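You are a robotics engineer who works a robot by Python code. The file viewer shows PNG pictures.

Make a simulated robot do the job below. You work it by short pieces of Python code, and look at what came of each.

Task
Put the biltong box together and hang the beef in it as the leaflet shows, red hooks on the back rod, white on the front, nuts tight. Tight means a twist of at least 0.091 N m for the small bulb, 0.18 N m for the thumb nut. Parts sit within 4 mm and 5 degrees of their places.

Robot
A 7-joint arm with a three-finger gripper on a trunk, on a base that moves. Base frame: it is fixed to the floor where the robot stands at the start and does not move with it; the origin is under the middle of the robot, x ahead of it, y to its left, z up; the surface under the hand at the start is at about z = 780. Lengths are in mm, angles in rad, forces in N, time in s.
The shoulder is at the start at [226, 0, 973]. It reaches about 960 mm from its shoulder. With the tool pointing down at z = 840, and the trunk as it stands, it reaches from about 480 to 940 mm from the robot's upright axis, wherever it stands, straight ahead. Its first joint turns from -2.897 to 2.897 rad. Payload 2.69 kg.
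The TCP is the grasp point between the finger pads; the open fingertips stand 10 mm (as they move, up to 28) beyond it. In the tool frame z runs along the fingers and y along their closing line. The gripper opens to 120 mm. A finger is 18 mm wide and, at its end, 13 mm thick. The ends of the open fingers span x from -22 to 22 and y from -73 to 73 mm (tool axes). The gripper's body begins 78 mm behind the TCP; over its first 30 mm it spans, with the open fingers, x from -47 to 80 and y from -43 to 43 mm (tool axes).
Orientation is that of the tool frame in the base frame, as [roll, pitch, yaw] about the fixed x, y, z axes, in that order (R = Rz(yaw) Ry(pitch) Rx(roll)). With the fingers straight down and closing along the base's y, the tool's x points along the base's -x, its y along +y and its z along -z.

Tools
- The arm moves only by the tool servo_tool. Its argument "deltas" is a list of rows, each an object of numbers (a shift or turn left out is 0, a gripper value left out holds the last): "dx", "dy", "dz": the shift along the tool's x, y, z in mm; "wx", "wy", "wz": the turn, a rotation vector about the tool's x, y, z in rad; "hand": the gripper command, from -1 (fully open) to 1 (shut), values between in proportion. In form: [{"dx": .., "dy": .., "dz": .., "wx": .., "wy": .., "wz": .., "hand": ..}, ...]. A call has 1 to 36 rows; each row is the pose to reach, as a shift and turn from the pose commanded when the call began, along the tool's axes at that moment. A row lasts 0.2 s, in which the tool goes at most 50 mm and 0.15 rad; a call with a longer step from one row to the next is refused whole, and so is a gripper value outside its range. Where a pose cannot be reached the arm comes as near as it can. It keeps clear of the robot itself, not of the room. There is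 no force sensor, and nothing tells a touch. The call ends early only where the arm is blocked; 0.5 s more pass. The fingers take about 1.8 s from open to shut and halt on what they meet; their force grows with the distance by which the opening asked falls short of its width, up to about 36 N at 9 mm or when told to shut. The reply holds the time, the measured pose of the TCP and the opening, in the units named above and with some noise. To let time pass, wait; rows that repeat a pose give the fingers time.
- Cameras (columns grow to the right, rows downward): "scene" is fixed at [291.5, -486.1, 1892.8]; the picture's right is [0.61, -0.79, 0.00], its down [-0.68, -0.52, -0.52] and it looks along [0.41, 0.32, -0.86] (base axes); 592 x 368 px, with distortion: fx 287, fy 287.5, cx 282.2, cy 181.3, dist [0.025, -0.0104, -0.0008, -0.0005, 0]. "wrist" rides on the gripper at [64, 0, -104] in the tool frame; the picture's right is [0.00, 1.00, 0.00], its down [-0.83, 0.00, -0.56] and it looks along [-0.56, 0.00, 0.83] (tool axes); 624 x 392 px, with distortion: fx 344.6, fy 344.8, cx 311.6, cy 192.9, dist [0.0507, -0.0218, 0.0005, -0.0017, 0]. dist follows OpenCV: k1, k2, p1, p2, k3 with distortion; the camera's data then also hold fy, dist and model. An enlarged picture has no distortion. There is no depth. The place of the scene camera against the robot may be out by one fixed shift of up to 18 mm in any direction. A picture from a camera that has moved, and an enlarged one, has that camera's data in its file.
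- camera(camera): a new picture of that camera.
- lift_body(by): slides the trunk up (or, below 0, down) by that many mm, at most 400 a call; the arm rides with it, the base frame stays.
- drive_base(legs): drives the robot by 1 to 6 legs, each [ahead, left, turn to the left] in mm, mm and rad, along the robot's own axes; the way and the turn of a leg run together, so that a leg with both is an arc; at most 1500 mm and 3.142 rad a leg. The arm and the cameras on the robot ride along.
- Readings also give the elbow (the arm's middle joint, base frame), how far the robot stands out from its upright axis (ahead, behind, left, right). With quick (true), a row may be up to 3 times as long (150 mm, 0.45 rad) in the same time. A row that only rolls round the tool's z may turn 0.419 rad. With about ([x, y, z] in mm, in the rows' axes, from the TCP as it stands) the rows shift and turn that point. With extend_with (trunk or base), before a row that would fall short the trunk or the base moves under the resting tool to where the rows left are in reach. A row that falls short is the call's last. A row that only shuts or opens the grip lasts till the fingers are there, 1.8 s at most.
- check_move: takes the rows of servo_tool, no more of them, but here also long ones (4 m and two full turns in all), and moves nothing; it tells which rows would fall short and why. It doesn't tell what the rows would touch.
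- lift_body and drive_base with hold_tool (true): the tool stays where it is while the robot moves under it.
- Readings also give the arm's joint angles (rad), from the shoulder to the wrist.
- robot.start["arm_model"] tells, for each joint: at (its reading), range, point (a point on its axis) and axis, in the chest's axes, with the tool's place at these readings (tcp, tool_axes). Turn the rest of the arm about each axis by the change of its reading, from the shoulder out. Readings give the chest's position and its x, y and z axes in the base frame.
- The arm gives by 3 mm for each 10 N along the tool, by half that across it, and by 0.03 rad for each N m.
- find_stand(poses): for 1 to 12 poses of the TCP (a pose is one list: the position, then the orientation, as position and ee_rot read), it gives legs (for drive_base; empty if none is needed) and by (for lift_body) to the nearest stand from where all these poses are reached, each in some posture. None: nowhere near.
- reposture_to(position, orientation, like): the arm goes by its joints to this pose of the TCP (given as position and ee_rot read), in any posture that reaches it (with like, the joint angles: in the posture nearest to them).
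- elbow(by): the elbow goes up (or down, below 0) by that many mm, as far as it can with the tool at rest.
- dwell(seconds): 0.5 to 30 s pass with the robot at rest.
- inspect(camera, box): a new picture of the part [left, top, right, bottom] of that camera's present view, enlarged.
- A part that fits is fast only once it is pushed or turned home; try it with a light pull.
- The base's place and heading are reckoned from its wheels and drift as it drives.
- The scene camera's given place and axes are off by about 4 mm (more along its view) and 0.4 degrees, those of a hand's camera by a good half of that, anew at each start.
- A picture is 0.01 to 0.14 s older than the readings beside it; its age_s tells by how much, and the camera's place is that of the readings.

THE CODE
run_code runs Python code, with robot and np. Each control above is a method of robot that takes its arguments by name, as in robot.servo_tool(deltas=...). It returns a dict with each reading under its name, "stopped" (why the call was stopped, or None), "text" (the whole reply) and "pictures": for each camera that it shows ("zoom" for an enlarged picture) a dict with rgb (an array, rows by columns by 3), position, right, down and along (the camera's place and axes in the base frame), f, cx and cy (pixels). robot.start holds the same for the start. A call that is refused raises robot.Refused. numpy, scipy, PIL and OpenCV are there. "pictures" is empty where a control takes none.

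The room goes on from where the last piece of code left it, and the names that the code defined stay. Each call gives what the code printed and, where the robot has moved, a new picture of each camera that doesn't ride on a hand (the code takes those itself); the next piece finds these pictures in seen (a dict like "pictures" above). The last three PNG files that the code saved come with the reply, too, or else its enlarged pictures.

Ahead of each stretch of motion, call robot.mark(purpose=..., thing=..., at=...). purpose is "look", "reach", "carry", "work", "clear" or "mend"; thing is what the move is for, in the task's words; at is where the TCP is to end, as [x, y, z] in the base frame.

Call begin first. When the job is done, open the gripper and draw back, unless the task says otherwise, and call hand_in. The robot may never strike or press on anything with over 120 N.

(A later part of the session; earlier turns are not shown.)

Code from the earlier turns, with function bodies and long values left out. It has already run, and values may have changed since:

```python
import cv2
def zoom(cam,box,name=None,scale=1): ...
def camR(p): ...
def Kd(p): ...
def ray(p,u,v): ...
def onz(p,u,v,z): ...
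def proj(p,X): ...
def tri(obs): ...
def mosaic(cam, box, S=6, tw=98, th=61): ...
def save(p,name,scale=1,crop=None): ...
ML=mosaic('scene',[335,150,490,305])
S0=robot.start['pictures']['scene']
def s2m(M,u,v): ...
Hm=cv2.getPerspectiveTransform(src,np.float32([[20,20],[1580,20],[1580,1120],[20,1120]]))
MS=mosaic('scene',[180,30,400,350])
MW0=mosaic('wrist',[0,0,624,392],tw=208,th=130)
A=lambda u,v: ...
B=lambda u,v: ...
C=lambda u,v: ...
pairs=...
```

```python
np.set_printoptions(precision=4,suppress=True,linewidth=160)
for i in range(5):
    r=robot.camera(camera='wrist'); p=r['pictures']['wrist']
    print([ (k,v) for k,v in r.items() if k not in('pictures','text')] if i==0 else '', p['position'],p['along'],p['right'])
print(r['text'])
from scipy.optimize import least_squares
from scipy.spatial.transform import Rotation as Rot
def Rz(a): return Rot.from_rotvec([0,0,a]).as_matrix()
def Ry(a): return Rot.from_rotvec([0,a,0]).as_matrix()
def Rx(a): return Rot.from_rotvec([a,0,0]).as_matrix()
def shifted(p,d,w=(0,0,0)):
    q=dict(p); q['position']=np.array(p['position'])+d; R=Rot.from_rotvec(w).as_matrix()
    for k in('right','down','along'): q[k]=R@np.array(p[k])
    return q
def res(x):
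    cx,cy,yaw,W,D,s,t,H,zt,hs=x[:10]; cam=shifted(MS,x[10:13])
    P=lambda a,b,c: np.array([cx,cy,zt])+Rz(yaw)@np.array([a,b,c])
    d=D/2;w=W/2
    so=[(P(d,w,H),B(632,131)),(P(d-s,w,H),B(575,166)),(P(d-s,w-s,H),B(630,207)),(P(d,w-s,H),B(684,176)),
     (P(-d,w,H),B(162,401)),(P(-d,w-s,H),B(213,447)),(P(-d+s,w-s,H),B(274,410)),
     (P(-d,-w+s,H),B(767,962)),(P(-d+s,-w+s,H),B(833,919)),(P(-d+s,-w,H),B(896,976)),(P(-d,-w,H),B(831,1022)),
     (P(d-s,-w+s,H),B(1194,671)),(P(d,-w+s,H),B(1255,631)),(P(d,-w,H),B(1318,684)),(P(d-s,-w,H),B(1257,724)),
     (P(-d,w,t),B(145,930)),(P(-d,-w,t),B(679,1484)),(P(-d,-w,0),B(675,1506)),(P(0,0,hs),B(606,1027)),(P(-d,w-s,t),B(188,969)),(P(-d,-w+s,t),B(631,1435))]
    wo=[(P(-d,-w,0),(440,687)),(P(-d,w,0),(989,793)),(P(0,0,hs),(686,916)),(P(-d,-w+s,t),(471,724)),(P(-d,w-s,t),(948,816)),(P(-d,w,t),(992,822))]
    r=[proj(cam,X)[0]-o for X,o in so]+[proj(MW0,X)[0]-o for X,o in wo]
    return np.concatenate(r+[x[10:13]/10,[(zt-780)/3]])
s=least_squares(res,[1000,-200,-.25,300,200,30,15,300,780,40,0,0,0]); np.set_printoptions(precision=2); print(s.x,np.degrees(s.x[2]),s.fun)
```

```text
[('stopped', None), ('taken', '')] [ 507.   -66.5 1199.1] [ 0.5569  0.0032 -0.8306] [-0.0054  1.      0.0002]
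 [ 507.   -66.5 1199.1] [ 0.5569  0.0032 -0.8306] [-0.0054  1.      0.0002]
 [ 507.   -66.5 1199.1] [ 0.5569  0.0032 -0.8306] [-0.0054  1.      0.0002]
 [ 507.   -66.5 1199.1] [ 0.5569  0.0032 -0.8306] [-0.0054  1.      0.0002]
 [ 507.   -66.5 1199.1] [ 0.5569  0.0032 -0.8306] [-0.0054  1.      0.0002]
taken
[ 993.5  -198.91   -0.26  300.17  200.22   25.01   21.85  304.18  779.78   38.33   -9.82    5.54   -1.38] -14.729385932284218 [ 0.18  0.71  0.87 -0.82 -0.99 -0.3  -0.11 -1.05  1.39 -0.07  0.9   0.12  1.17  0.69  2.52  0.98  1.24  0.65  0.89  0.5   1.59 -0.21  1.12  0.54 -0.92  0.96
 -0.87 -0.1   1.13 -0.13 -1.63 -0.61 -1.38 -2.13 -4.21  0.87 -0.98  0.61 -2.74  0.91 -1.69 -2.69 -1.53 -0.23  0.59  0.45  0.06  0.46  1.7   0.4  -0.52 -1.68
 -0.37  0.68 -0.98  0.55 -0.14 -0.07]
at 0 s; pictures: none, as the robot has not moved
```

```python
np.set_printoptions(precision=1)
SOFF=s.x[10:13].copy(); MSc=shifted(MS,SOFF)
BO=np.array([993.5,-198.9,0]); BY=s.x[2]
tob=lambda X: Rz(-BY)@(np.array(X,float)-BO)
frb=lambda X: Rz(BY)@np.array(X,float)+BO
def vert(cam,top,bot,zb):
    Pb=onz(cam,*bot,zb); o,r=ray(cam,*top); t=((Pb-o)[:2]@r[:2])/(r[:2]@r[:2]); return o+t*r
for k,(uv,z) in {'bulbholder':(A(880,1000),790),'bulb':(A(879,950),820),'vent1':(A(779,1049),796),'vent2':(A(672,1118),796),'lidhole':(A(627,1009),795),'lidcorner':(A(662,1010),795),'lidcorner2':(A(345,703),795),
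 'tray knob':(A(624,765),808),'trayc1':(A(597,620),793),'trayc2':(A(843,838),793),'trayc3':(A(657,958),793),'trayc4':(A(415,728),793),
 'rod1a':(A(608,569),800),'rod1b':(A(912,835),800),'rod2a':(A(664,547),800),'rod2b':(A(970,807),800),
 'rack front L':(A(702,555),783),'side2 botR':(A(1112,880),783),'matback':(A(1268,828),780),'matfront':(A(458,1378),780),
 'edge':(C(0,490),780),'edge2':(C(740,1470),780),'wall1':(B(625,545),780),
 'leafBL':(B(768,1538),780),'tab1':(C(574,160),795),'tab2':(C(653,263),795),'tab4':(C(826,480),795),'tab8':(C(1222,964),795),'meat1 end':(C(210,398),792),'meat1 top':(C(497,205),792),
 'btray BL':(C(565,62),790),'btray FL':(C(110,350),790),'btray BR':(C(1335,1020),790),'btray FR':(C(840,1430),790),'rwall':(C(1411,1160),780)}.items():
    print(k,tob(onz(MSc,*uv,z)))
print('side2 TR',tob(vert(MSc,A(1144,467),A(1108,885),783)))
for z in (1060,1070,1080):
  print(z,[tob(onz(MSc,*A(*q),z)) for q in [(684,126),(881,271),(921,303),(1143,467),(780,143),(1122,390),(852,107),(1194,350)]])
print('leaf top',[tob(onz(MSc,*B(1333,926),z)) for z in (950,1000,1050)])
print('robot',tob([0,0,0]))
```

```text
bulbholder [-87.8 274.1 790. ]
bulb [-82.2 281.6 820. ]
vent1 [-152.9  276.4  796. ]
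vent2 [-223.6  273.7  796. ]
lidhole [-201.   348.5  795. ]
lidcorner [-186.6  336.5  795. ]
lidcorner2 [-202.9  635.6  795. ]
tray knob [-108.5  485.1  808. ]
trayc1 [-48.2 604.8 793. ]
trayc2 [-35.7 377.2 793. ]
trayc3 [-167.5  369.3  793. ]
trayc4 [-180.5  595.7  793. ]
rod1a [-22.5 630.  800. ]
rod1b [ -7.6 350.2 800. ]
rod2a [ 14.9 625.2 800. ]
rod2b [ 30.9 347.  800. ]
rack front L [ 39.1 622.  783. ]
side2 botR [ 69.9 267.9 783. ]
matback [166.9 245.6 780. ]
matfront [-393.2  217.5  780. ]
edge [-465.3 -153.3  780. ]
edge2 [-463.9 -557.9  780. ]
wall1 [196.4 193.6 780. ]
leafBL [ -80.  -180.8  780. ]
tab1 [-209.4 -189.5  795. ]
tab2 [-213.7 -240.4  795. ]
tab4 [-220.4 -343.1  795. ]
tab8 [-230.7 -548.3  795. ]
meat1 end [-382.8 -176.8  792. ]
meat1 top [-245.  -184.5  792. ]
btray BL [-182.  -154.2  790. ]
btray FL [-401.2 -137.9  790. ]
btray BR [-211.8 -584.6  790. ]
btray FR [-432.1 -568.5  790. ]
rwall [-221.6 -630.7  780. ]
side2 TR [  65.6  266.6 1069.8]
1060 [array([  53.2,  622.9, 1060. ]), array([  63.1,  465.6, 1060. ]), array([  63.8,  433.8, 1060. ]), array([  73.4,  275.4, 1060. ]), array([  84.4,  580.6, 1060. ]), array([ 100.7,  323.5, 1060. ]), array([ 132.4,  582.5, 1060. ]), array([ 147.2,  324.6, 1060. ])]
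1070 [array([  45.2,  609.9, 1070. ]), array([  54.9,  454.6, 1070. ]), array([  55.6,  423.2, 1070. ]), array([  65.1,  266.7, 1070. ]), array([  75.9,  568.1, 1070. ]), array([  92. ,  314.1, 1070. ]), array([ 123.4,  570. , 1070. ]), array([ 138.1,  315.3, 1070. ])]
1080 [array([  37.1,  597. , 1080. ]), array([  46.7,  443.5, 1080. ]), array([  47.4,  412.5, 1080. ]), array([  56.8,  257.9, 1080. ]), array([  67.5,  555.7, 1080. ]), array([  83.4,  304.8, 1080. ]), array([ 114.4,  557.5, 1080. ]), array([ 128.9,  305.9, 1080. ])]
leaf top [array([ 144.3, -173.5,  950. ]), array([ 103.9, -188.4, 1000. ]), array([  63.5, -203.3, 1050. ])]
robot [-1011.4   -60.2     0. ]
at 0 s; pictures: none, as the robot has not moved
```

```python
zz=shifted(z,SOFF) if isinstance(z,dict) else None
zb=shifted(zoom('scene',[130,250,330,368]),SOFF)
for q in [(312,372),(525,577),(122,615),(575,580),(360,360)]: print('foot',onz(zb,q[0]/2,q[1]/2,10))
for zq in (0,100,150,200,300,400,700): print(zq,tob(onz(zb,940/2,352/2,zq)),tob(onz(zb,1172/2,668/2,zq)))
am=robot.start['arm_model']
AP=np.array(am['point']);AX=np.array(am['axis']);AX/=np.linalg.norm(AX,axis=1)[:,None];Q0=np.array(am['at']);QR=np.array(am['range'])
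T0=np.eye(4);T0[:3,3]=am['tcp'];T0[:3,:3]=Rot.from_matrix(np.array(am['tool_axes']).T).as_matrix()
def fkc(q,full=False):
    T=np.eye(4);pts=[];axs=[]
    for i in range(7):
        pts.append(T[:3,:3]@AP[i]+T[:3,3]);axs.append(T[:3,:3]@AX[i])
        R=Rot.from_rotvec(AX[i]*(q[i]-Q0[i])).as_matrix();M=np.eye(4);M[:3,:3]=R;M[:3,3]=AP[i]-R@AP[i];T=T@M
    T=T@T0
    return (T,np.array(pts),np.array(axs)) if full else T
T,p,a=fkc(np.zeros(7),True);np.set_printoptions(precision=2);print(T);print(p);print(a)
z=zoom('scene',[290,320,390,368],'a.png',2)
z=zoom('scene',[110,0,260,240],'b.png',3)
```

```text
foot [110.4 140.5  10. ]
foot [ 111.1 -158.1   10. ]
foot [-145.8  123.5   10. ]
foot [ 138.5 -197.9   10. ]
foot [148.  110.2  10. ]
0 [-422.6 -270.2    0. ] [-421.  -620.8    0. ]
100 [-432.8 -279.9  100. ] [-431.3 -612.   100. ]
150 [-438.  -284.7  150. ] [-436.5 -607.5  150. ]
200 [-443.1 -289.6  200. ] [-441.7 -603.1  200. ]
300 [-453.4 -299.3  300. ] [-452.  -594.3  300. ]
400 [-463.6 -309.   400. ] [-462.4 -585.4  400. ]
700 [-494.4 -338.   700. ] [-493.5 -558.9  700. ]
[[  -1.      0.     -0.     99.84]
 [   0.      1.     -0.     -0.06]
 [   0.     -0.     -1.   -955.32]
 [   0.      0.      0.      1.  ]]
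[[ 100.      0.    100.  ]
 [ 100.      0.      0.  ]
 [  99.97   -0.02 -107.98]
 [ 135.24    0.   -359.96]
 [  99.95    0.05 -475.14]
 [  99.9     0.05 -719.92]
 [  99.9    -0.04 -789.92]]
[[ 0.  0. -1.]
 [-0. -1.  0.]
 [-0. -0. -1.]
 [-0. -1. -0.]
 [-0.  0. -1.]
 [-0. -1. -0.]
 [-0. -0. -1.]]
at 0 s; pictures: a.png, b.png
```

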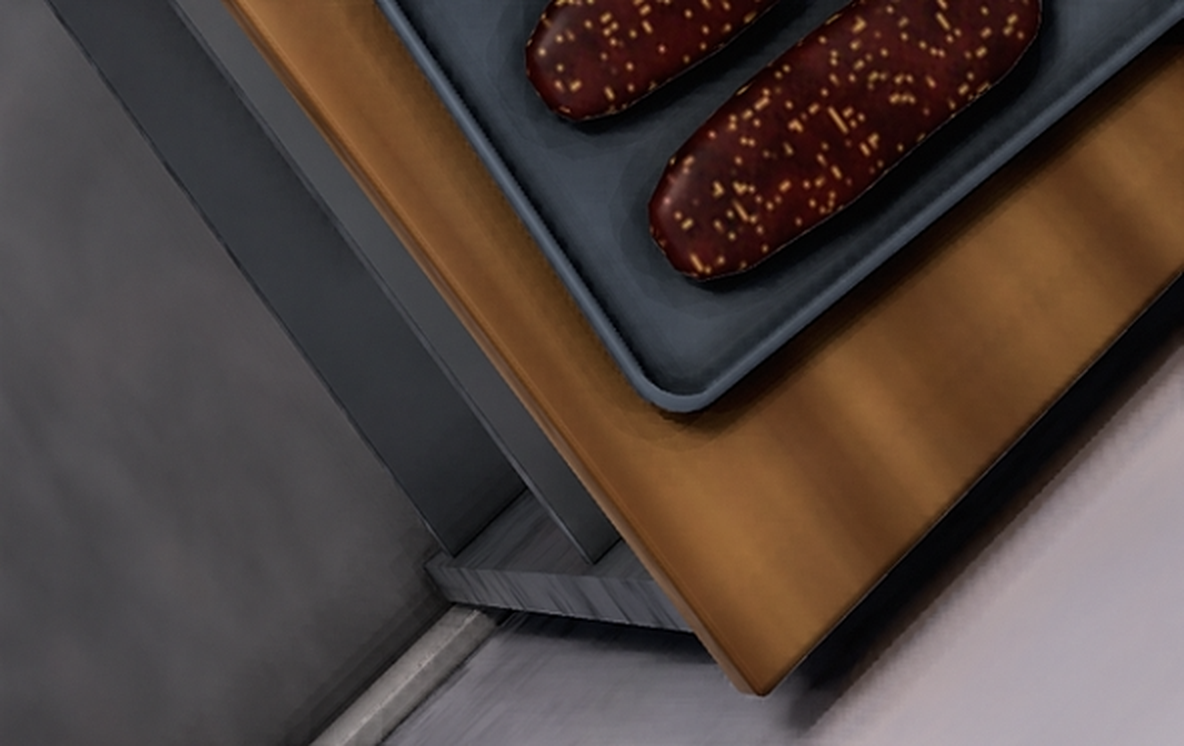

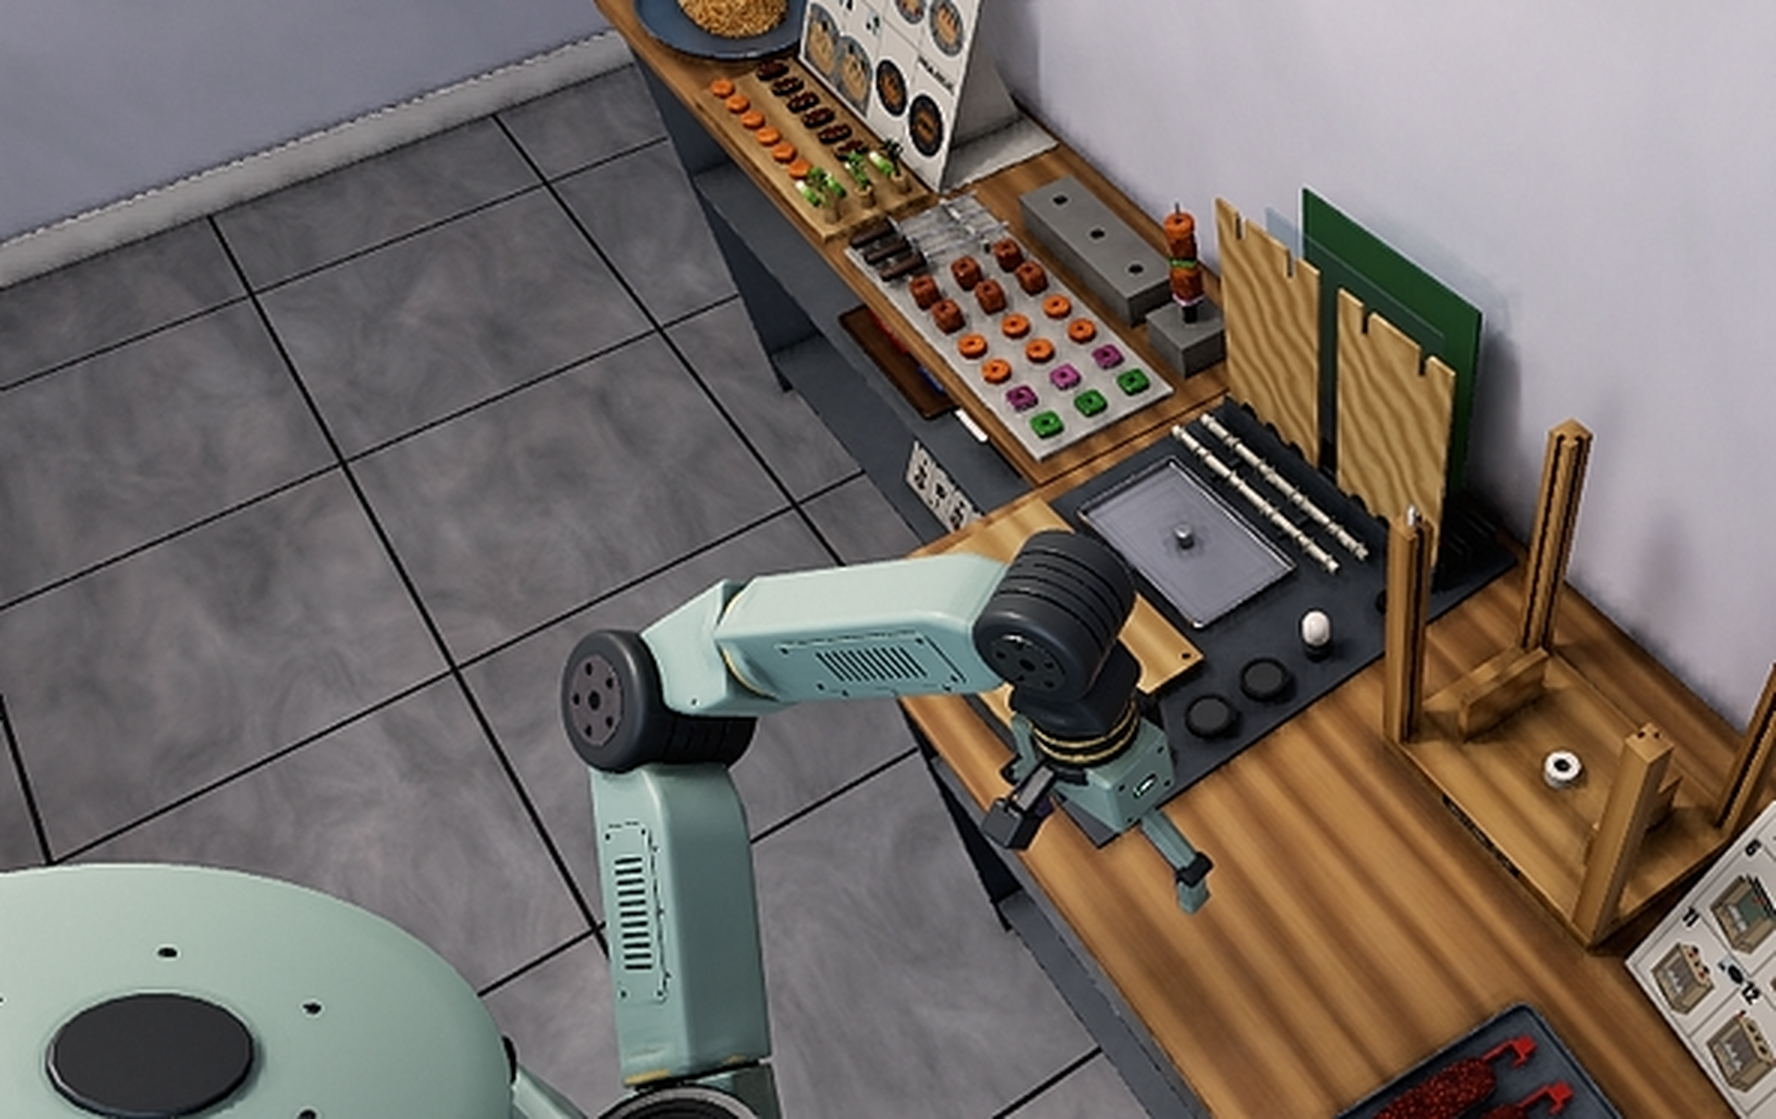

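```python
np.set_printoptions(precision=1)
def eul(R): return Rot.from_matrix(R).as_euler('xyz')
def frame(zax,yax):
    zax=np.array(zax,float);zax/=np.linalg.norm(zax);yax=np.array(yax,float);yax=yax-zax*(yax@zax);yax/=np.linalg.norm(yax)
    return np.stack([np.cross(yax,zax),yax,zax],1)
RB=Rz(BY)
for th in (0,15,30,45,60,90):
    t=np.radians(th); R=RB@frame([0,-np.cos(t),-np.sin(t)],[1,0,0]); P=frb([88,100,1355])
    r=robot.find_stand(poses=[list(P)+list(eul(R))]); print(th,r['text'])
print(r)
o,rr=ray(S0,26,226)
for zq in (1100,1200,1300,1400): print(o+rr*(zq-o[2])/rr[2]+SOFF)
```

```text
solution.py:74: UserWarning: Gimbal lock detected. Setting third angle to zero since it is not possible to uniquely determine all angles.
0 legs: None
by: None
15 legs: None
by: None
30 legs: None
by: None
45 legs: None
by: None
60 legs: None
by: None
90 legs: None
by: None
{'stopped': None, 'text': 'legs: None\nby: None', 'legs': None, 'by': None, 'pictures': {}}
[  85.1  309.4 1098.6]
[ 109.9  209.8 1198.6]
[ 134.7  110.2 1298.6]
[ 159.5   10.5 1398.6]
at 0 s; pictures: scene
```

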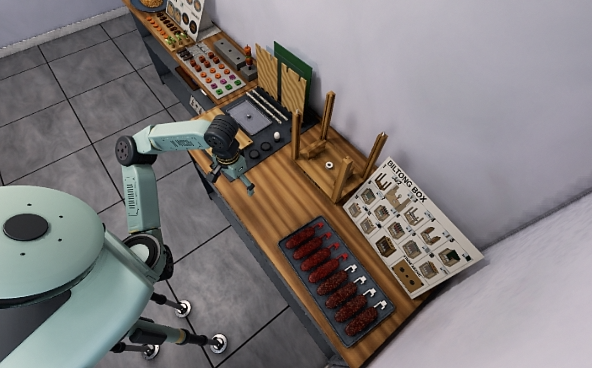

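```python
import warnings; warnings.filterwarnings('ignore')
def stand_of(r,cur=(3.5,-0.9,-0.003)):
    if r['legs'] is None: return None
    x,y,h=cur
    for ah,le,tu in r['legs']:
        if abs(tu)<1e-6: d=Rz(h)@[ah,le,0]
        else: d=Rz(h)@[(np.sin(tu)*ah-(1-np.cos(tu))*le)/tu,((1-np.cos(tu))*ah+np.sin(tu)*le)/tu,0]
        x+=d[0];y+=d[1];h+=tu
    return tob([x,y,0])[:2],round(np.degrees(h-BY),1),r['by'],r['legs']
for a_ in (-100,-50,0,25,50,75,100,125,150):
    R=RB@frame([0,0,-1],[0,1,0]); P=frb([a_,0,1100])
    r=robot.find_stand(poses=[list(P)+list(eul(R))]); print(a_,stand_of(r))
for zq in (1100,1200,1250,1300):
    t=0.01; R=RB@frame([0,-np.cos(t),-np.sin(t)],[1,0,0]); P=frb([88,100,zq])
    r=robot.find_stand(poses=[list(P)+list(eul(R))]); print(zq,stand_of(r))
```

```text
-100 (array([-771.2,  -76.3]), np.float64(14.6), 0.0, [[225.0, -75.0, 0.0]])
-50 (array([-771.2,  -76.3]), np.float64(14.6), 0.0, [[225.0, -75.0, 0.0]])
0 (array([-771.2,  -76.3]), np.float64(14.6), 0.0, [[225.0, -75.0, 0.0]])
25 (array([-771.2,  -76.3]), np.float64(14.6), 0.0, [[225.0, -75.0, 0.0]])
50 None
75 None
100 None
125 None
150 None
1100 (array([-755.1,  160.4]), np.float64(14.6), 0.0, [[300.0, 150.0, 0.0]])
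1200 (array([-755.1,  160.4]), np.float64(14.6), 0.0, [[300.0, 150.0, 0.0]])
1250 None
1300 None
at 0 s; pictures: scene
```

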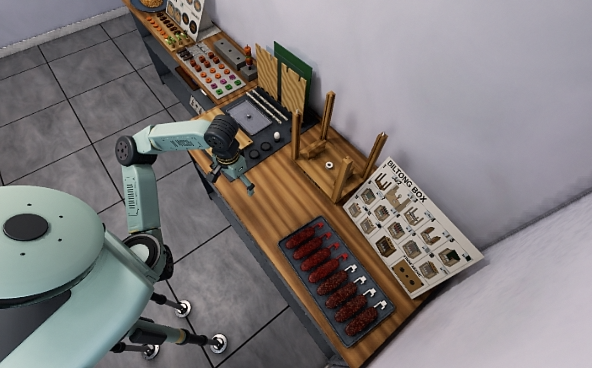

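```python
for b_ in (-300,-230,-150,0,90,170,250,330,420):
    out=[]
    for a_ in (30,45,60,75,90):
        R=RB@frame([0,0,-1],[0,1,0]); P=frb([a_,b_,1100])
        r=robot.find_stand(poses=[list(P)+list(eul(R))]); q=stand_of(r); out.append(None if q is None else (a_,q[0].round().tolist(),float(q[1]),q[2]))
    print(b_,out)
```

```text
-300 [None, None, None, None, None]
-230 [None, None, None, None, None]
-150 [(30, [-771.0, -76.0], -0.5, 0.0), None, None, None, None]
0 [(30, [-771.0, -76.0], -0.5, 0.0), None, None, None, None]
90 [(30, [-755.0, 160.0], -0.5, 0.0), (45, [-755.0, 160.0], -0.5, 0.0), None, None, None]
170 [(30, [-755.0, 160.0], 14.6, 0.0), (45, [-755.0, 160.0], -0.5, 0.0), None, None, None]
250 [(30, [-755.0, 160.0], 14.6, 0.0), None, None, None, None]
330 [(30, [-755.0, 160.0], 14.6, 0.0), None, None, None, None]
420 [(30, [-758.0, 470.0], -0.5, 0.0), (45, [-508.0, 999.0], -45.4, 0.0), None, None, None]
at 0 s; pictures: scene
```

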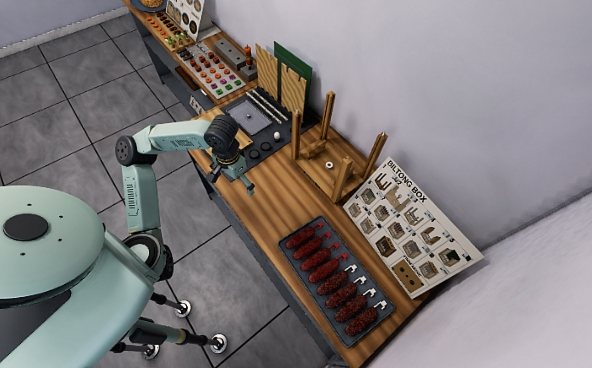

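```python
zh=zoom('wrist',[0,112,104,177],'a.png',2.5)
print({k:v for k,v in zh.items() if k!='rgb'})
big=cv2.warpPerspective(ML['rgb'],np.diag([3,3,1.])@Hm,(4800,3420),flags=cv2.INTER_CUBIC)
g=(255*(big/255.)**0.7).astype(np.uint8)
save(g,'b.png',1,(1050,1350,2850,2350))
zk=zoom('scene',[345,270,400,315],'c.png',2.5)
```

```text
{'position': array([ 507. ,  -66.5, 1199.1]), 'right': array([-0.,  1.,  0.]), 'down': array([0.8, 0. , 0.6]), 'along': array([ 0.6,  0. , -0.8]), 'f': 2093.7, 'cx': 1848.7, 'cy': 482.7, 'age_s': 0.054}
at 0 s; pictures: a.png, b.png, c.png
```

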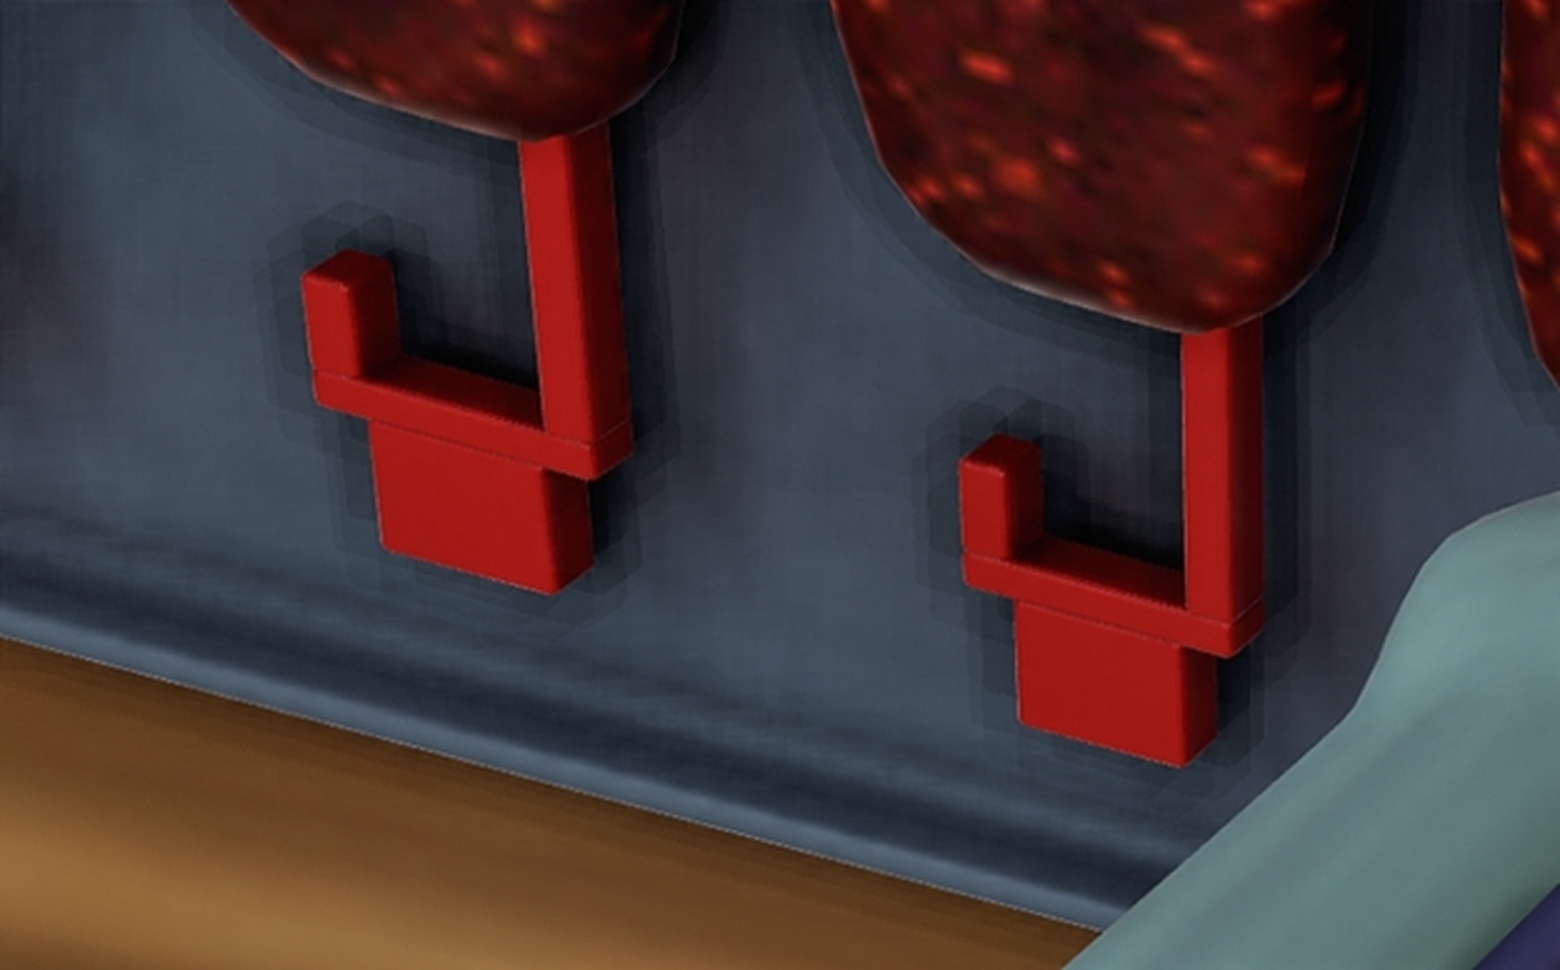

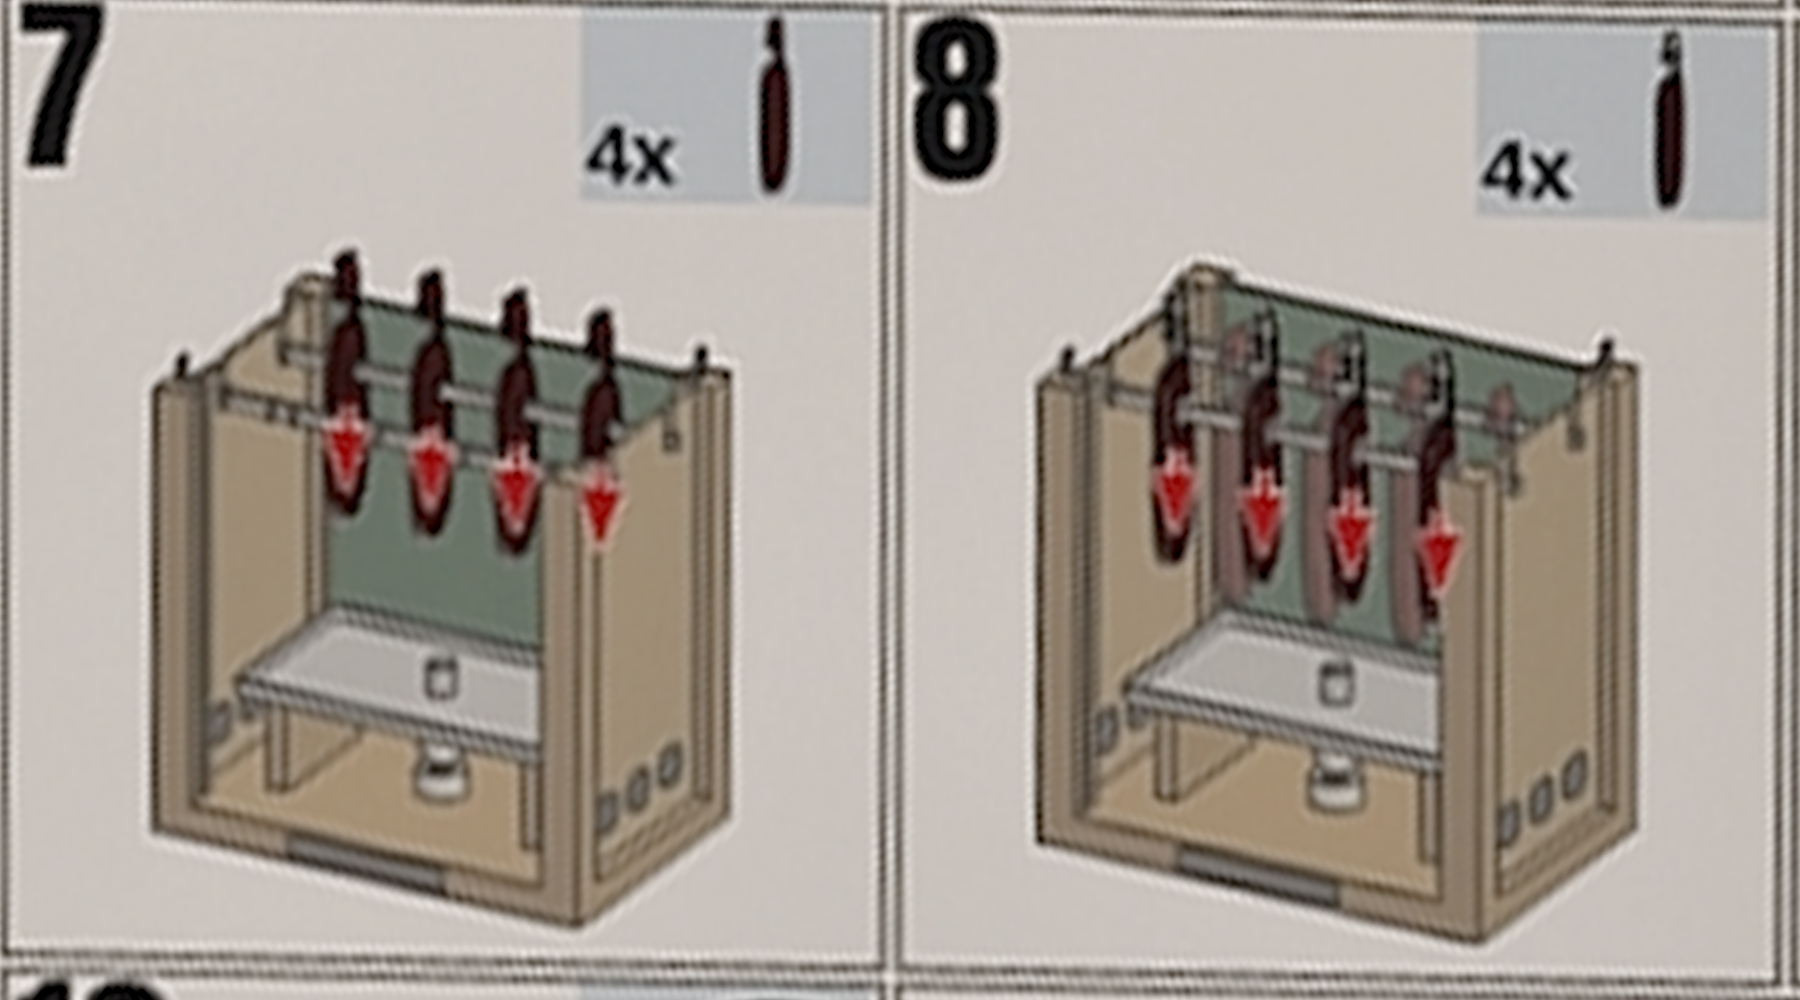

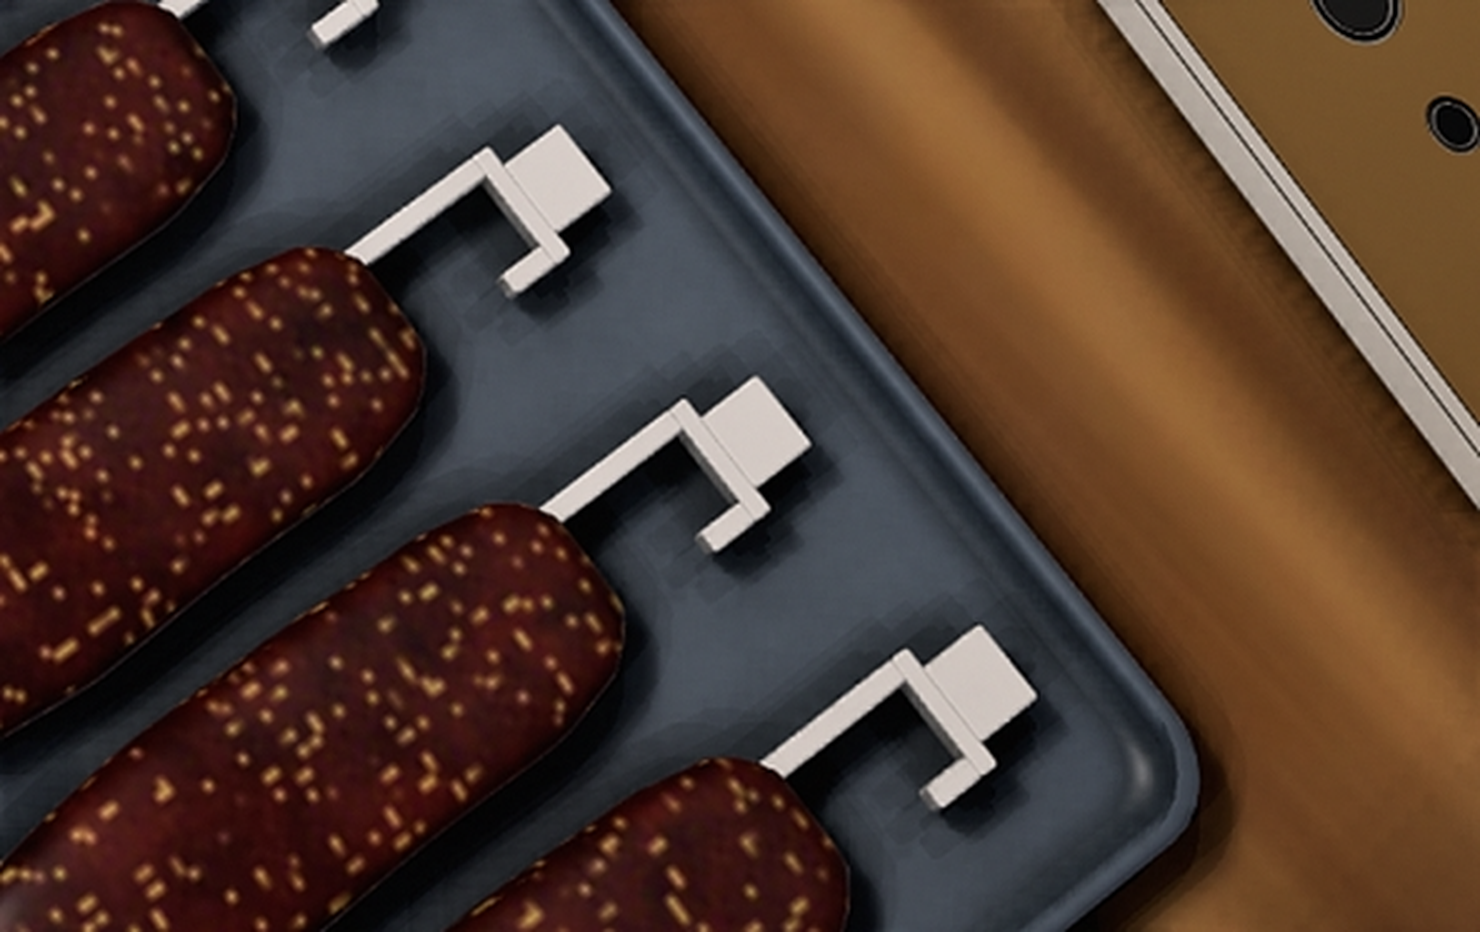

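```python
zq=792
pts={'tab tl':(1020,722),'tab tr':(1183,767),'tab br':(1182,646),'bar r top':(1227,656),'bar l top':(967,584),'bar l bot':(965,552),'lip end out':(961,462),'lip end in':(1002,473),'stem in':(1186,608),'stem out':(1229,624),'stem meat':(1184,334)}
PP={k:onz(zh,u/2.5,v/2.5,zq) for k,(u,v) in pts.items()}
o_=PP['tab tr']; ang=np.arctan2(*(PP['stem in']-PP['stem meat'])[1::-1]); print(np.degrees(ang-BY))
for k,v in PP.items(): print(k,Rz(-ang)@(v-o_))
print('thick',vert(zh,(1215/2.5,735/2.5),(1183/2.5,767/2.5),zq))
# gripper geometry in tool frame
def Rof(r): return Rot.from_euler('xyz',r['ee_rot']).as_matrix()
R0=Rof(robot.start);P0=np.array(robot.start['position'])
np.set_printoptions(precision=4)
print(R0.T@(MW0['position']-P0),R0.T@camR(MW0).T)
def intool(p,R,P):
    q=dict(p);q['position']=R.T@(np.array(p['position'])-P)
    for k in('right','down','along'): q[k]=R.T@np.array(p[k])
    return q
def onplane(p,u,v,n,d):
    o,r=ray(p,u,v);n=np.array(n,float);return o+r*(d-o@n)/(r@n)
WT=intool(MW0,R0,P0);np.set_printoptions(precision=1)
for k,(u,v,y) in {'single tip near':(408,432,-60),'single tip far':(451,555,-60),'single base near':(170,684,-60),'single base far':(243,820,-60),
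 'A tip near':(1450,335,60),'A tip far':(1409,470,60),'A base near':(1722,560,60),'A base far':(1650,722,60),'B tip near':(1392,528,60),'B tip far':(1359,640,60),'B base near':(1603,797,60),'B base far':(1540,920,60)}.items():
    print(k,onplane(WT,u,v,[0,1,0],y))
```

```text
-4.7116200525679055
tab tl [  0.  -13.5   0. ]
tab tr [0. 0. 0.]
tab br [-12.8  -0.    0. ]
bar r top [-13.1   3.7   0. ]
bar l top [-12.9 -17.5   0. ]
bar l bot [-16.2 -17.6   0. ]
lip end out [-25.2 -17.7   0. ]
lip end in [-25.3 -14.4   0. ]
stem in [-16.9   0.3   0. ]
stem out [-16.5   3.9   0. ]
stem meat [-44.3   0.3   0. ]
thick [ 734.5 -370.1  786.4]
[  62.6035   -0.4018 -103.1377] [[ 0.0048 -0.8299 -0.5577]
 [ 1.      0.0041  0.0024]
 [ 0.0004 -0.5577  0.83  ]]
single tip near [  9.1 -60.    6.1]
single tip far [ -8.7 -60.    7.5]
single base near [  9.3 -60.  -39.4]
single base far [ -6.4 -60.  -39.2]
A tip near [19.1 60.  11.8]
A tip far [ 1.5 60.  12. ]
A base near [ 20.  60. -37.]
A base far [  4.6  60.  -38. ]
B tip near [-6.9 60.  12. ]
B tip far [-25.   60.   11.9]
B base near [ -4.9  60.  -37.2]
B base far [-21.8  60.  -37.3]
at 0 s; pictures: none, as the robot has not moved
```

```python
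lib=r'''
def rx(a):
    c,s=np.cos(a),np.sin(a);return np.array([[1,0,0],[0,c,-s],[0,s,c]])
def ry(a):
    c,s=np.cos(a),np.sin(a);return np.array([[c,0,s],[0,1,0],[-s,0,c]])
def rz(a):
    c,s=np.cos(a),np.sin(a);return np.array([[c,-s,0],[s,c,0],[0,0,1]])
RT0=np.diag([-1.,1,-1]); UA=np.array([35.24,0,-360.]); FA=np.array([-35.3,0,-360.]); LW=235.4
def fk(q):
    # relative to shoulder, chest axes: returns tcp,R,elbow,wrist,J
    R1=rz(-q[0]);R2=R1@ry(-q[1]);R3=R2@rz(-q[2]);E=R3@UA;R4=R3@ry(-q[3]);W=E+R4@FA
    R5=R4@rz(-q[4]);R6=R5@ry(-q[5]);R7=R6@rz(-q[6]);P=W-R7[:,2]*LW
    ax=[np.array([0,0,-1.]),-R1[:,1],-R2[:,2],-R3[:,1],-R4[:,2],-R5[:,1],-R6[:,2]];pt=[0*E,0*E,0*E,E,W,W,W]
    J=np.array([np.r_[np.cross(a,P-p),a] for a,p in zip(ax,pt)]).T
    return P,R7@RT0,E,W,J
def rv(R): return Rot.from_matrix(R).as_rotvec()
def ik(P,R,q0,it=60):
    q=np.array(q0,float);w=np.array([1,1,1,250,250,250.])
    for i in range(it):
        p,r,E,W,J=fk(q);e=np.r_[P-p,rv(R@r.T)]*w
        if np.abs(e).max()<0.05: break
        Jw=J*w[:,None];free=np.ones(7,bool)
        for k in range(3):
            Jf=Jw*free;dq=Jf.T@np.linalg.solve(Jf@Jf.T+25*np.eye(6),e)
            bad=((q<=QR[:,0]+1e-6)&(dq<0))|((q>=QR[:,1]-1e-6)&(dq>0))
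            if not bad.any(): break
            free&=~bad
        dq*=min(1,0.25/max(np.abs(dq).max(),1e-9));q=np.clip(q+dq,QR[:,0],QR[:,1])
    return q,np.linalg.norm(e[:3]),np.linalg.norm(e[3:])/250
def wrap(a): return (a+np.pi)%(2*np.pi)-np.pi
def iks(P,R,n=72):
    # all postures by swivel; returns list (margin,swivel,q,E)
    W=P-R[:,2]*LW;d=np.linalg.norm(W);L=np.linalg.norm(UA)
    if d>=2*L-0.5: return []
    half=np.arccos(d/2/L);q4=2*half+2*np.arctan2(35.27,360)
    u=W/d;up=np.array([0,0,1.])-u*u[2];up/=np.linalg.norm(up);lf=np.cross(up,u);out=[]
    Wl=UA+ry(-q4)@FA;ul=Wl/np.linalg.norm(Wl);el=UA-ul*(UA@ul);el/=np.linalg.norm(el)
    for sw in np.linspace(-np.pi,np.pi,n,endpoint=False):
        e=up*np.cos(sw)+lf*np.sin(sw)
        R3=np.stack([u,e,np.cross(u,e)],1)@np.stack([ul,el,np.cross(ul,el)],0)
        z=-R3[:,2];q2=np.arccos(np.clip(-z[2],-1,1));q1=-np.arctan2(z[1],z[0])
        M=(rz(-q1)@ry(-q2)).T@R3;q3=-np.arctan2(M[1,0],M[0,0])
        R4=R3@ry(-q4);N=R4.T@R@RT0;z=-N[:,2]
        for sg in(1,-1):
            q6=sg*np.arccos(np.clip(-z[2],-1,1));q5=-np.arctan2(sg*z[1],sg*z[0])
            M=(rz(-q5)@ry(-q6)).T@N;q7=-np.arctan2(M[1,0],M[0,0])
            q=np.array([q1,q2,q3,q4,q5,q6,q7]);m=np.minimum(q-QR[:,0],QR[:,1]-q).min()
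            out.append((m,sw,q,R3@UA))
    return out
def rel(P,R,st):
    # pose in box frame -> shoulder frame, st=(a,b,heading,zshoulder)
    H=rz(st[2]);S=np.array([st[0],st[1],st[3]])+H@np.array([222.,0,0])
    return H.T@(np.array(P,float)-S),H.T@R
def best(P,R,st):
    s=iks(*rel(P,R,st))
    if not s: return 'FAR %.0f'%np.linalg.norm(rel(P,R,st)[0]-rel(P,R,st)[1][:,2]*LW)
    ok=[x for x in s if x[0]>0.02];b=max(s,key=lambda x:x[0])
    def rng(sg):
        a=sorted(int(round(np.degrees(x[1]))) for x in ok if np.sign(x[2][5])==sg);g=[]
        for v in a:
            if g and v-g[-1][1]<=5: g[-1][1]=v
            else: g.append([v,v])
        return g
    return 'm=%.2f sw=%d q=%s ok+ %s ok- %s'%(b[0],np.degrees(b[1]),np.round(b[2],2).tolist(),rng(1),rng(-1))
'''
exec(lib)
print(fk(Q0)[:3],am['tcp'])
print(best(tob(P0),RB.T@R0,(-1008,-60,-BY,973)))
D=np.radians
down=lambda yaw: rz(yaw)@RT0
for st in [(-765,130,0,1036),(-765,60,0,1036),(-800,130,0,1036)]:
    print(st)
    for th in (45,50):
        t=D(th);Ri=frame([np.cos(t),0,-np.sin(t)],[0,-1,0]);Rr=rz(D(93))@Ri
        for nm,P,R in [('insL',[15,138,1378],Ri),('insR',[15,-138,1378],Ri),('endL',[15,138,1089],Ri),('endR',[15,-138,1089],Ri),('rack1',[50,547,1075],Rr),('rack1up',[50,547,1135],Rr),('rack2',[60,360,1075],Rr)]:
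            print(th,nm,best(P,R,st))
```

```text
(array([344.1, -66.3, 122.2]), array([[-1.,  0.,  0.],
       [ 0.,  1., -0.],
       [-0., -0., -1.]]), array([216. , 224.3, 184.1])) [444.1, -66.3, 122.2]
m=0.03 sw=-85 q=[1.3, 2.08, -0.93, 1.81, -0.86, 1.98, -2.31] ok+ [[-85, -80], [80, 85]] ok- [[-85, -80], [80, 85]]
(-765, 130, 0, 1036)
45 insL m=0.06 sw=120 q=[-0.6, 2.09, 0.65, 1.15, 1.94, 1.95, -0.53] ok+ [[-120, -115], [115, 120]] ok- [[-120, -115], [115, 120]]
45 insR m=0.10 sw=-150 q=[0.81, 2.05, -0.39, 0.75, -2.13, 1.9, -0.08] ok+ [[-165, -125]] ok- []
45 endL m=0.45 sw=99 q=[-1.01, 1.71, 1.05, 2.0, 1.89, 1.55, -0.96] ok+ [[-130, -70], [70, 130]] ok- [[-130, -70], [70, 130]]
45 endR m=0.58 sw=-115 q=[1.36, 1.55, -0.97, 1.72, -1.76, 1.43, 0.32] ok+ [[-160, -70], [70, 110]] ok- [[-145, -70], [70, 110]]
45 rack1 m=0.52 sw=-120 q=[-0.02, 1.64, -0.98, 0.86, -1.39, 1.47, -0.69] ok+ [[-180, -50], [50, 120], [155, 175]] ok- [[-180, -60], [50, 130], [145, 175]]
45 rack1up m=0.41 sw=-125 q=[-0.12, 1.76, -0.88, 0.66, -1.44, 1.58, -0.73] ok+ [[-180, -55], [55, 120], [155, 175]] ok- [[-180, -60], [55, 175]]
45 rack2 m=0.50 sw=-110 q=[0.42, 1.67, -1.11, 1.11, -1.09, 1.5, -0.81] ok+ [[-160, -60], [60, 70]] ok- [[-160, -65], [60, 70]]
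50 insL m=0.01 sw=120 q=[-0.55, 2.14, 0.68, 1.03, 1.92, 2.0, -0.48] ok+ [] ok- []
50 insR m=0.02 sw=-165 q=[0.66, 2.14, -0.21, 0.52, -2.46, 1.97, -0.23] ok+ [[-170, -165]] ok- [[-170, -165]]
50 endL m=0.41 sw=99 q=[-0.98, 1.73, 1.05, 1.93, 1.81, 1.6, -0.93] ok+ [[-125, -70], [70, 125]] ok- [[-125, -70], [70, 125]]
50 endR m=0.53 sw=-110 q=[1.35, 1.64, -1.01, 1.65, -1.67, 1.45, 0.31] ok+ [[-155, -70], [70, 110]] ok- [[-145, -70], [70, 110]]
50 rack1 m=0.46 sw=-120 q=[-0.08, 1.68, -0.97, 0.78, -1.45, 1.55, -0.7] ok+ [[-180, -50], [50, 125], [160, 175]] ok- [[-180, -55], [50, 175]]
50 rack1up m=0.35 sw=-125 q=[-0.2, 1.82, -0.89, 0.52, -1.51, 1.65, -0.78] ok+ [[-180, -50], [50, 125], [160, 175]] ok- [[-180, -55], [50, 175]]
50 rack2 m=0.44 sw=-110 q=[0.38, 1.69, -1.1, 1.08, -1.15, 1.57, -0.79] ok+ [[-155, -60], [60, 75]] ok- [[-155, -60], [60, 75]]
(-765, 60, 0, 1036)
45 insL m=0.08 sw=125 q=[-0.72, 2.07, 0.61, 1.13, 1.91, 1.93, -0.41] ok+ [[-115, -115], [115, 130]] ok- [[-115, -115], [115, 130]]
45 insR m=0.12 sw=-135 q=[0.84, 2.05, -0.55, 0.96, -1.93, 1.89, 0.15] ok+ [[-145, -120]] ok- [[-130, -120]]
45 endL m=0.49 sw=104 q=[-1.14, 1.65, 1.01, 1.97, 1.86, 1.52, -0.8] ok+ [[-125, -70], [70, 140]] ok- [[-125, -70], [70, 140]]
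45 endR m=0.57 sw=-110 q=[1.32, 1.6, -1.0, 1.85, -1.78, 1.43, 0.51] ok+ [[-155, -70], [70, 115]] ok- [[-155, -70], [70, 115]]
45 rack1 m=0.49 sw=-135 q=[-0.3, 1.67, -0.75, 0.55, -1.68, 1.51, -0.78] ok+ [[-180, -35], [35, 120], [160, 175]] ok- [[-180, -60], [35, 175]]
45 rack1up FAR 732
45 rack2 m=0.51 sw=-115 q=[0.26, 1.64, -1.04, 1.05, -1.22, 1.5, -0.74] ok+ [[-170, -55], [55, 80]] ok- [[-170, -65], [55, 80]]
50 insL m=0.02 sw=125 q=[-0.66, 2.12, 0.64, 0.99, 1.91, 1.98, -0.36] ok+ [[120, 125]] ok- [[120, 125]]
50 insR m=0.05 sw=-135 q=[0.78, 2.11, -0.57, 0.8, -1.96, 1.94, 0.08] ok+ [[-140, -130]] ok- []
50 endL m=0.43 sw=99 q=[-1.14, 1.73, 1.05, 1.9, 1.74, 1.51, -0.78] ok+ [[-120, -70], [70, 135]] ok- [[-120, -70], [70, 135]]
50 endR m=0.49 sw=-110 q=[1.27, 1.62, -0.99, 1.78, -1.74, 1.51, 0.48] ok+ [[-145, -70], [70, 110]] ok- [[-145, -70], [70, 110]]
50 rack1 m=0.26 sw=-180 q=[-0.51, 1.73, -0.0, 0.3, -2.52, 1.65, -0.94] ok+ [[-180, -35], [35, 125], [165, 175]] ok- [[-180, -55], [35, 175]]
50 rack1up FAR 743
50 rack2 m=0.46 sw=-110 q=[0.23, 1.71, -1.11, 1.0, -1.2, 1.53, -0.75] ok+ [[-165, -60], [60, 85]] ok- [[-165, -60], [60, 85]]
(-800, 130, 0, 1036)
45 insL m=0.08 sw=125 q=[-0.49, 2.08, 0.65, 1.01, 2.07, 1.93, -0.43] ok+ [[-130, -115], [115, 130]] ok- [[-130, -115], [115, 130]]
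45 insR m=0.05 sw=-180 q=[0.56, 2.12, -0.0, 0.49, -2.74, 1.88, -0.29] ok+ [[-180, -150], [175, 175]] ok- [[-180, -150], [150, 175]]
45 endL m=0.45 sw=-100 q=[0.92, 1.71, -1.09, 1.89, -1.93, 1.54, 0.94] ok+ [[-135, -70], [70, 135]] ok- [[-135, -70], [70, 135]]
45 endR m=0.60 sw=-115 q=[1.27, 1.57, -0.98, 1.61, -1.79, 1.41, 0.29] ok+ [[-170, -70], [70, 120]] ok- [[-140, -70], [70, 120]]
45 rack1 m=0.46 sw=-130 q=[-0.18, 1.69, -0.83, 0.51, -1.54, 1.55, -0.88] ok+ [[-180, -35], [35, 120], [155, 175]] ok- [[-180, -60], [35, 175]]
45 rack1up FAR 734
45 rack2 m=0.45 sw=-110 q=[0.32, 1.71, -1.13, 0.88, -1.09, 1.55, -0.93] ok+ [[-170, -50], [50, 75]] ok- [[-170, -65], [50, 75]]
50 insL m=0.02 sw=-125 q=[0.4, 2.14, -0.68, 0.86, -2.08, 1.98, 0.39] ok+ [[-125, -125], [125, 125]] ok- [[-125, -125], [125, 125]]
50 insR FAR 735
50 endL m=0.43 sw=99 q=[-0.92, 1.74, 1.08, 1.81, 1.84, 1.57, -0.87] ok+ [[-130, -70], [70, 130]] ok- [[-130, -70], [70, 130]]
50 endR m=0.51 sw=-110 q=[1.26, 1.65, -1.03, 1.54, -1.7, 1.44, 0.27] ok+ [[-160, -70], [70, 120]] ok- [[-140, -70], [70, 120]]
50 rack1 FAR 723
50 rack1up FAR 744
50 rack2 m=0.40 sw=-105 q=[0.29, 1.76, -1.2, 0.84, -1.08, 1.58, -0.93] ok+ [[-160, -50], [50, 80]] ok- [[-160, -60], [50, 80]]
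at 0 s; pictures: none, as the robot has not moved
```

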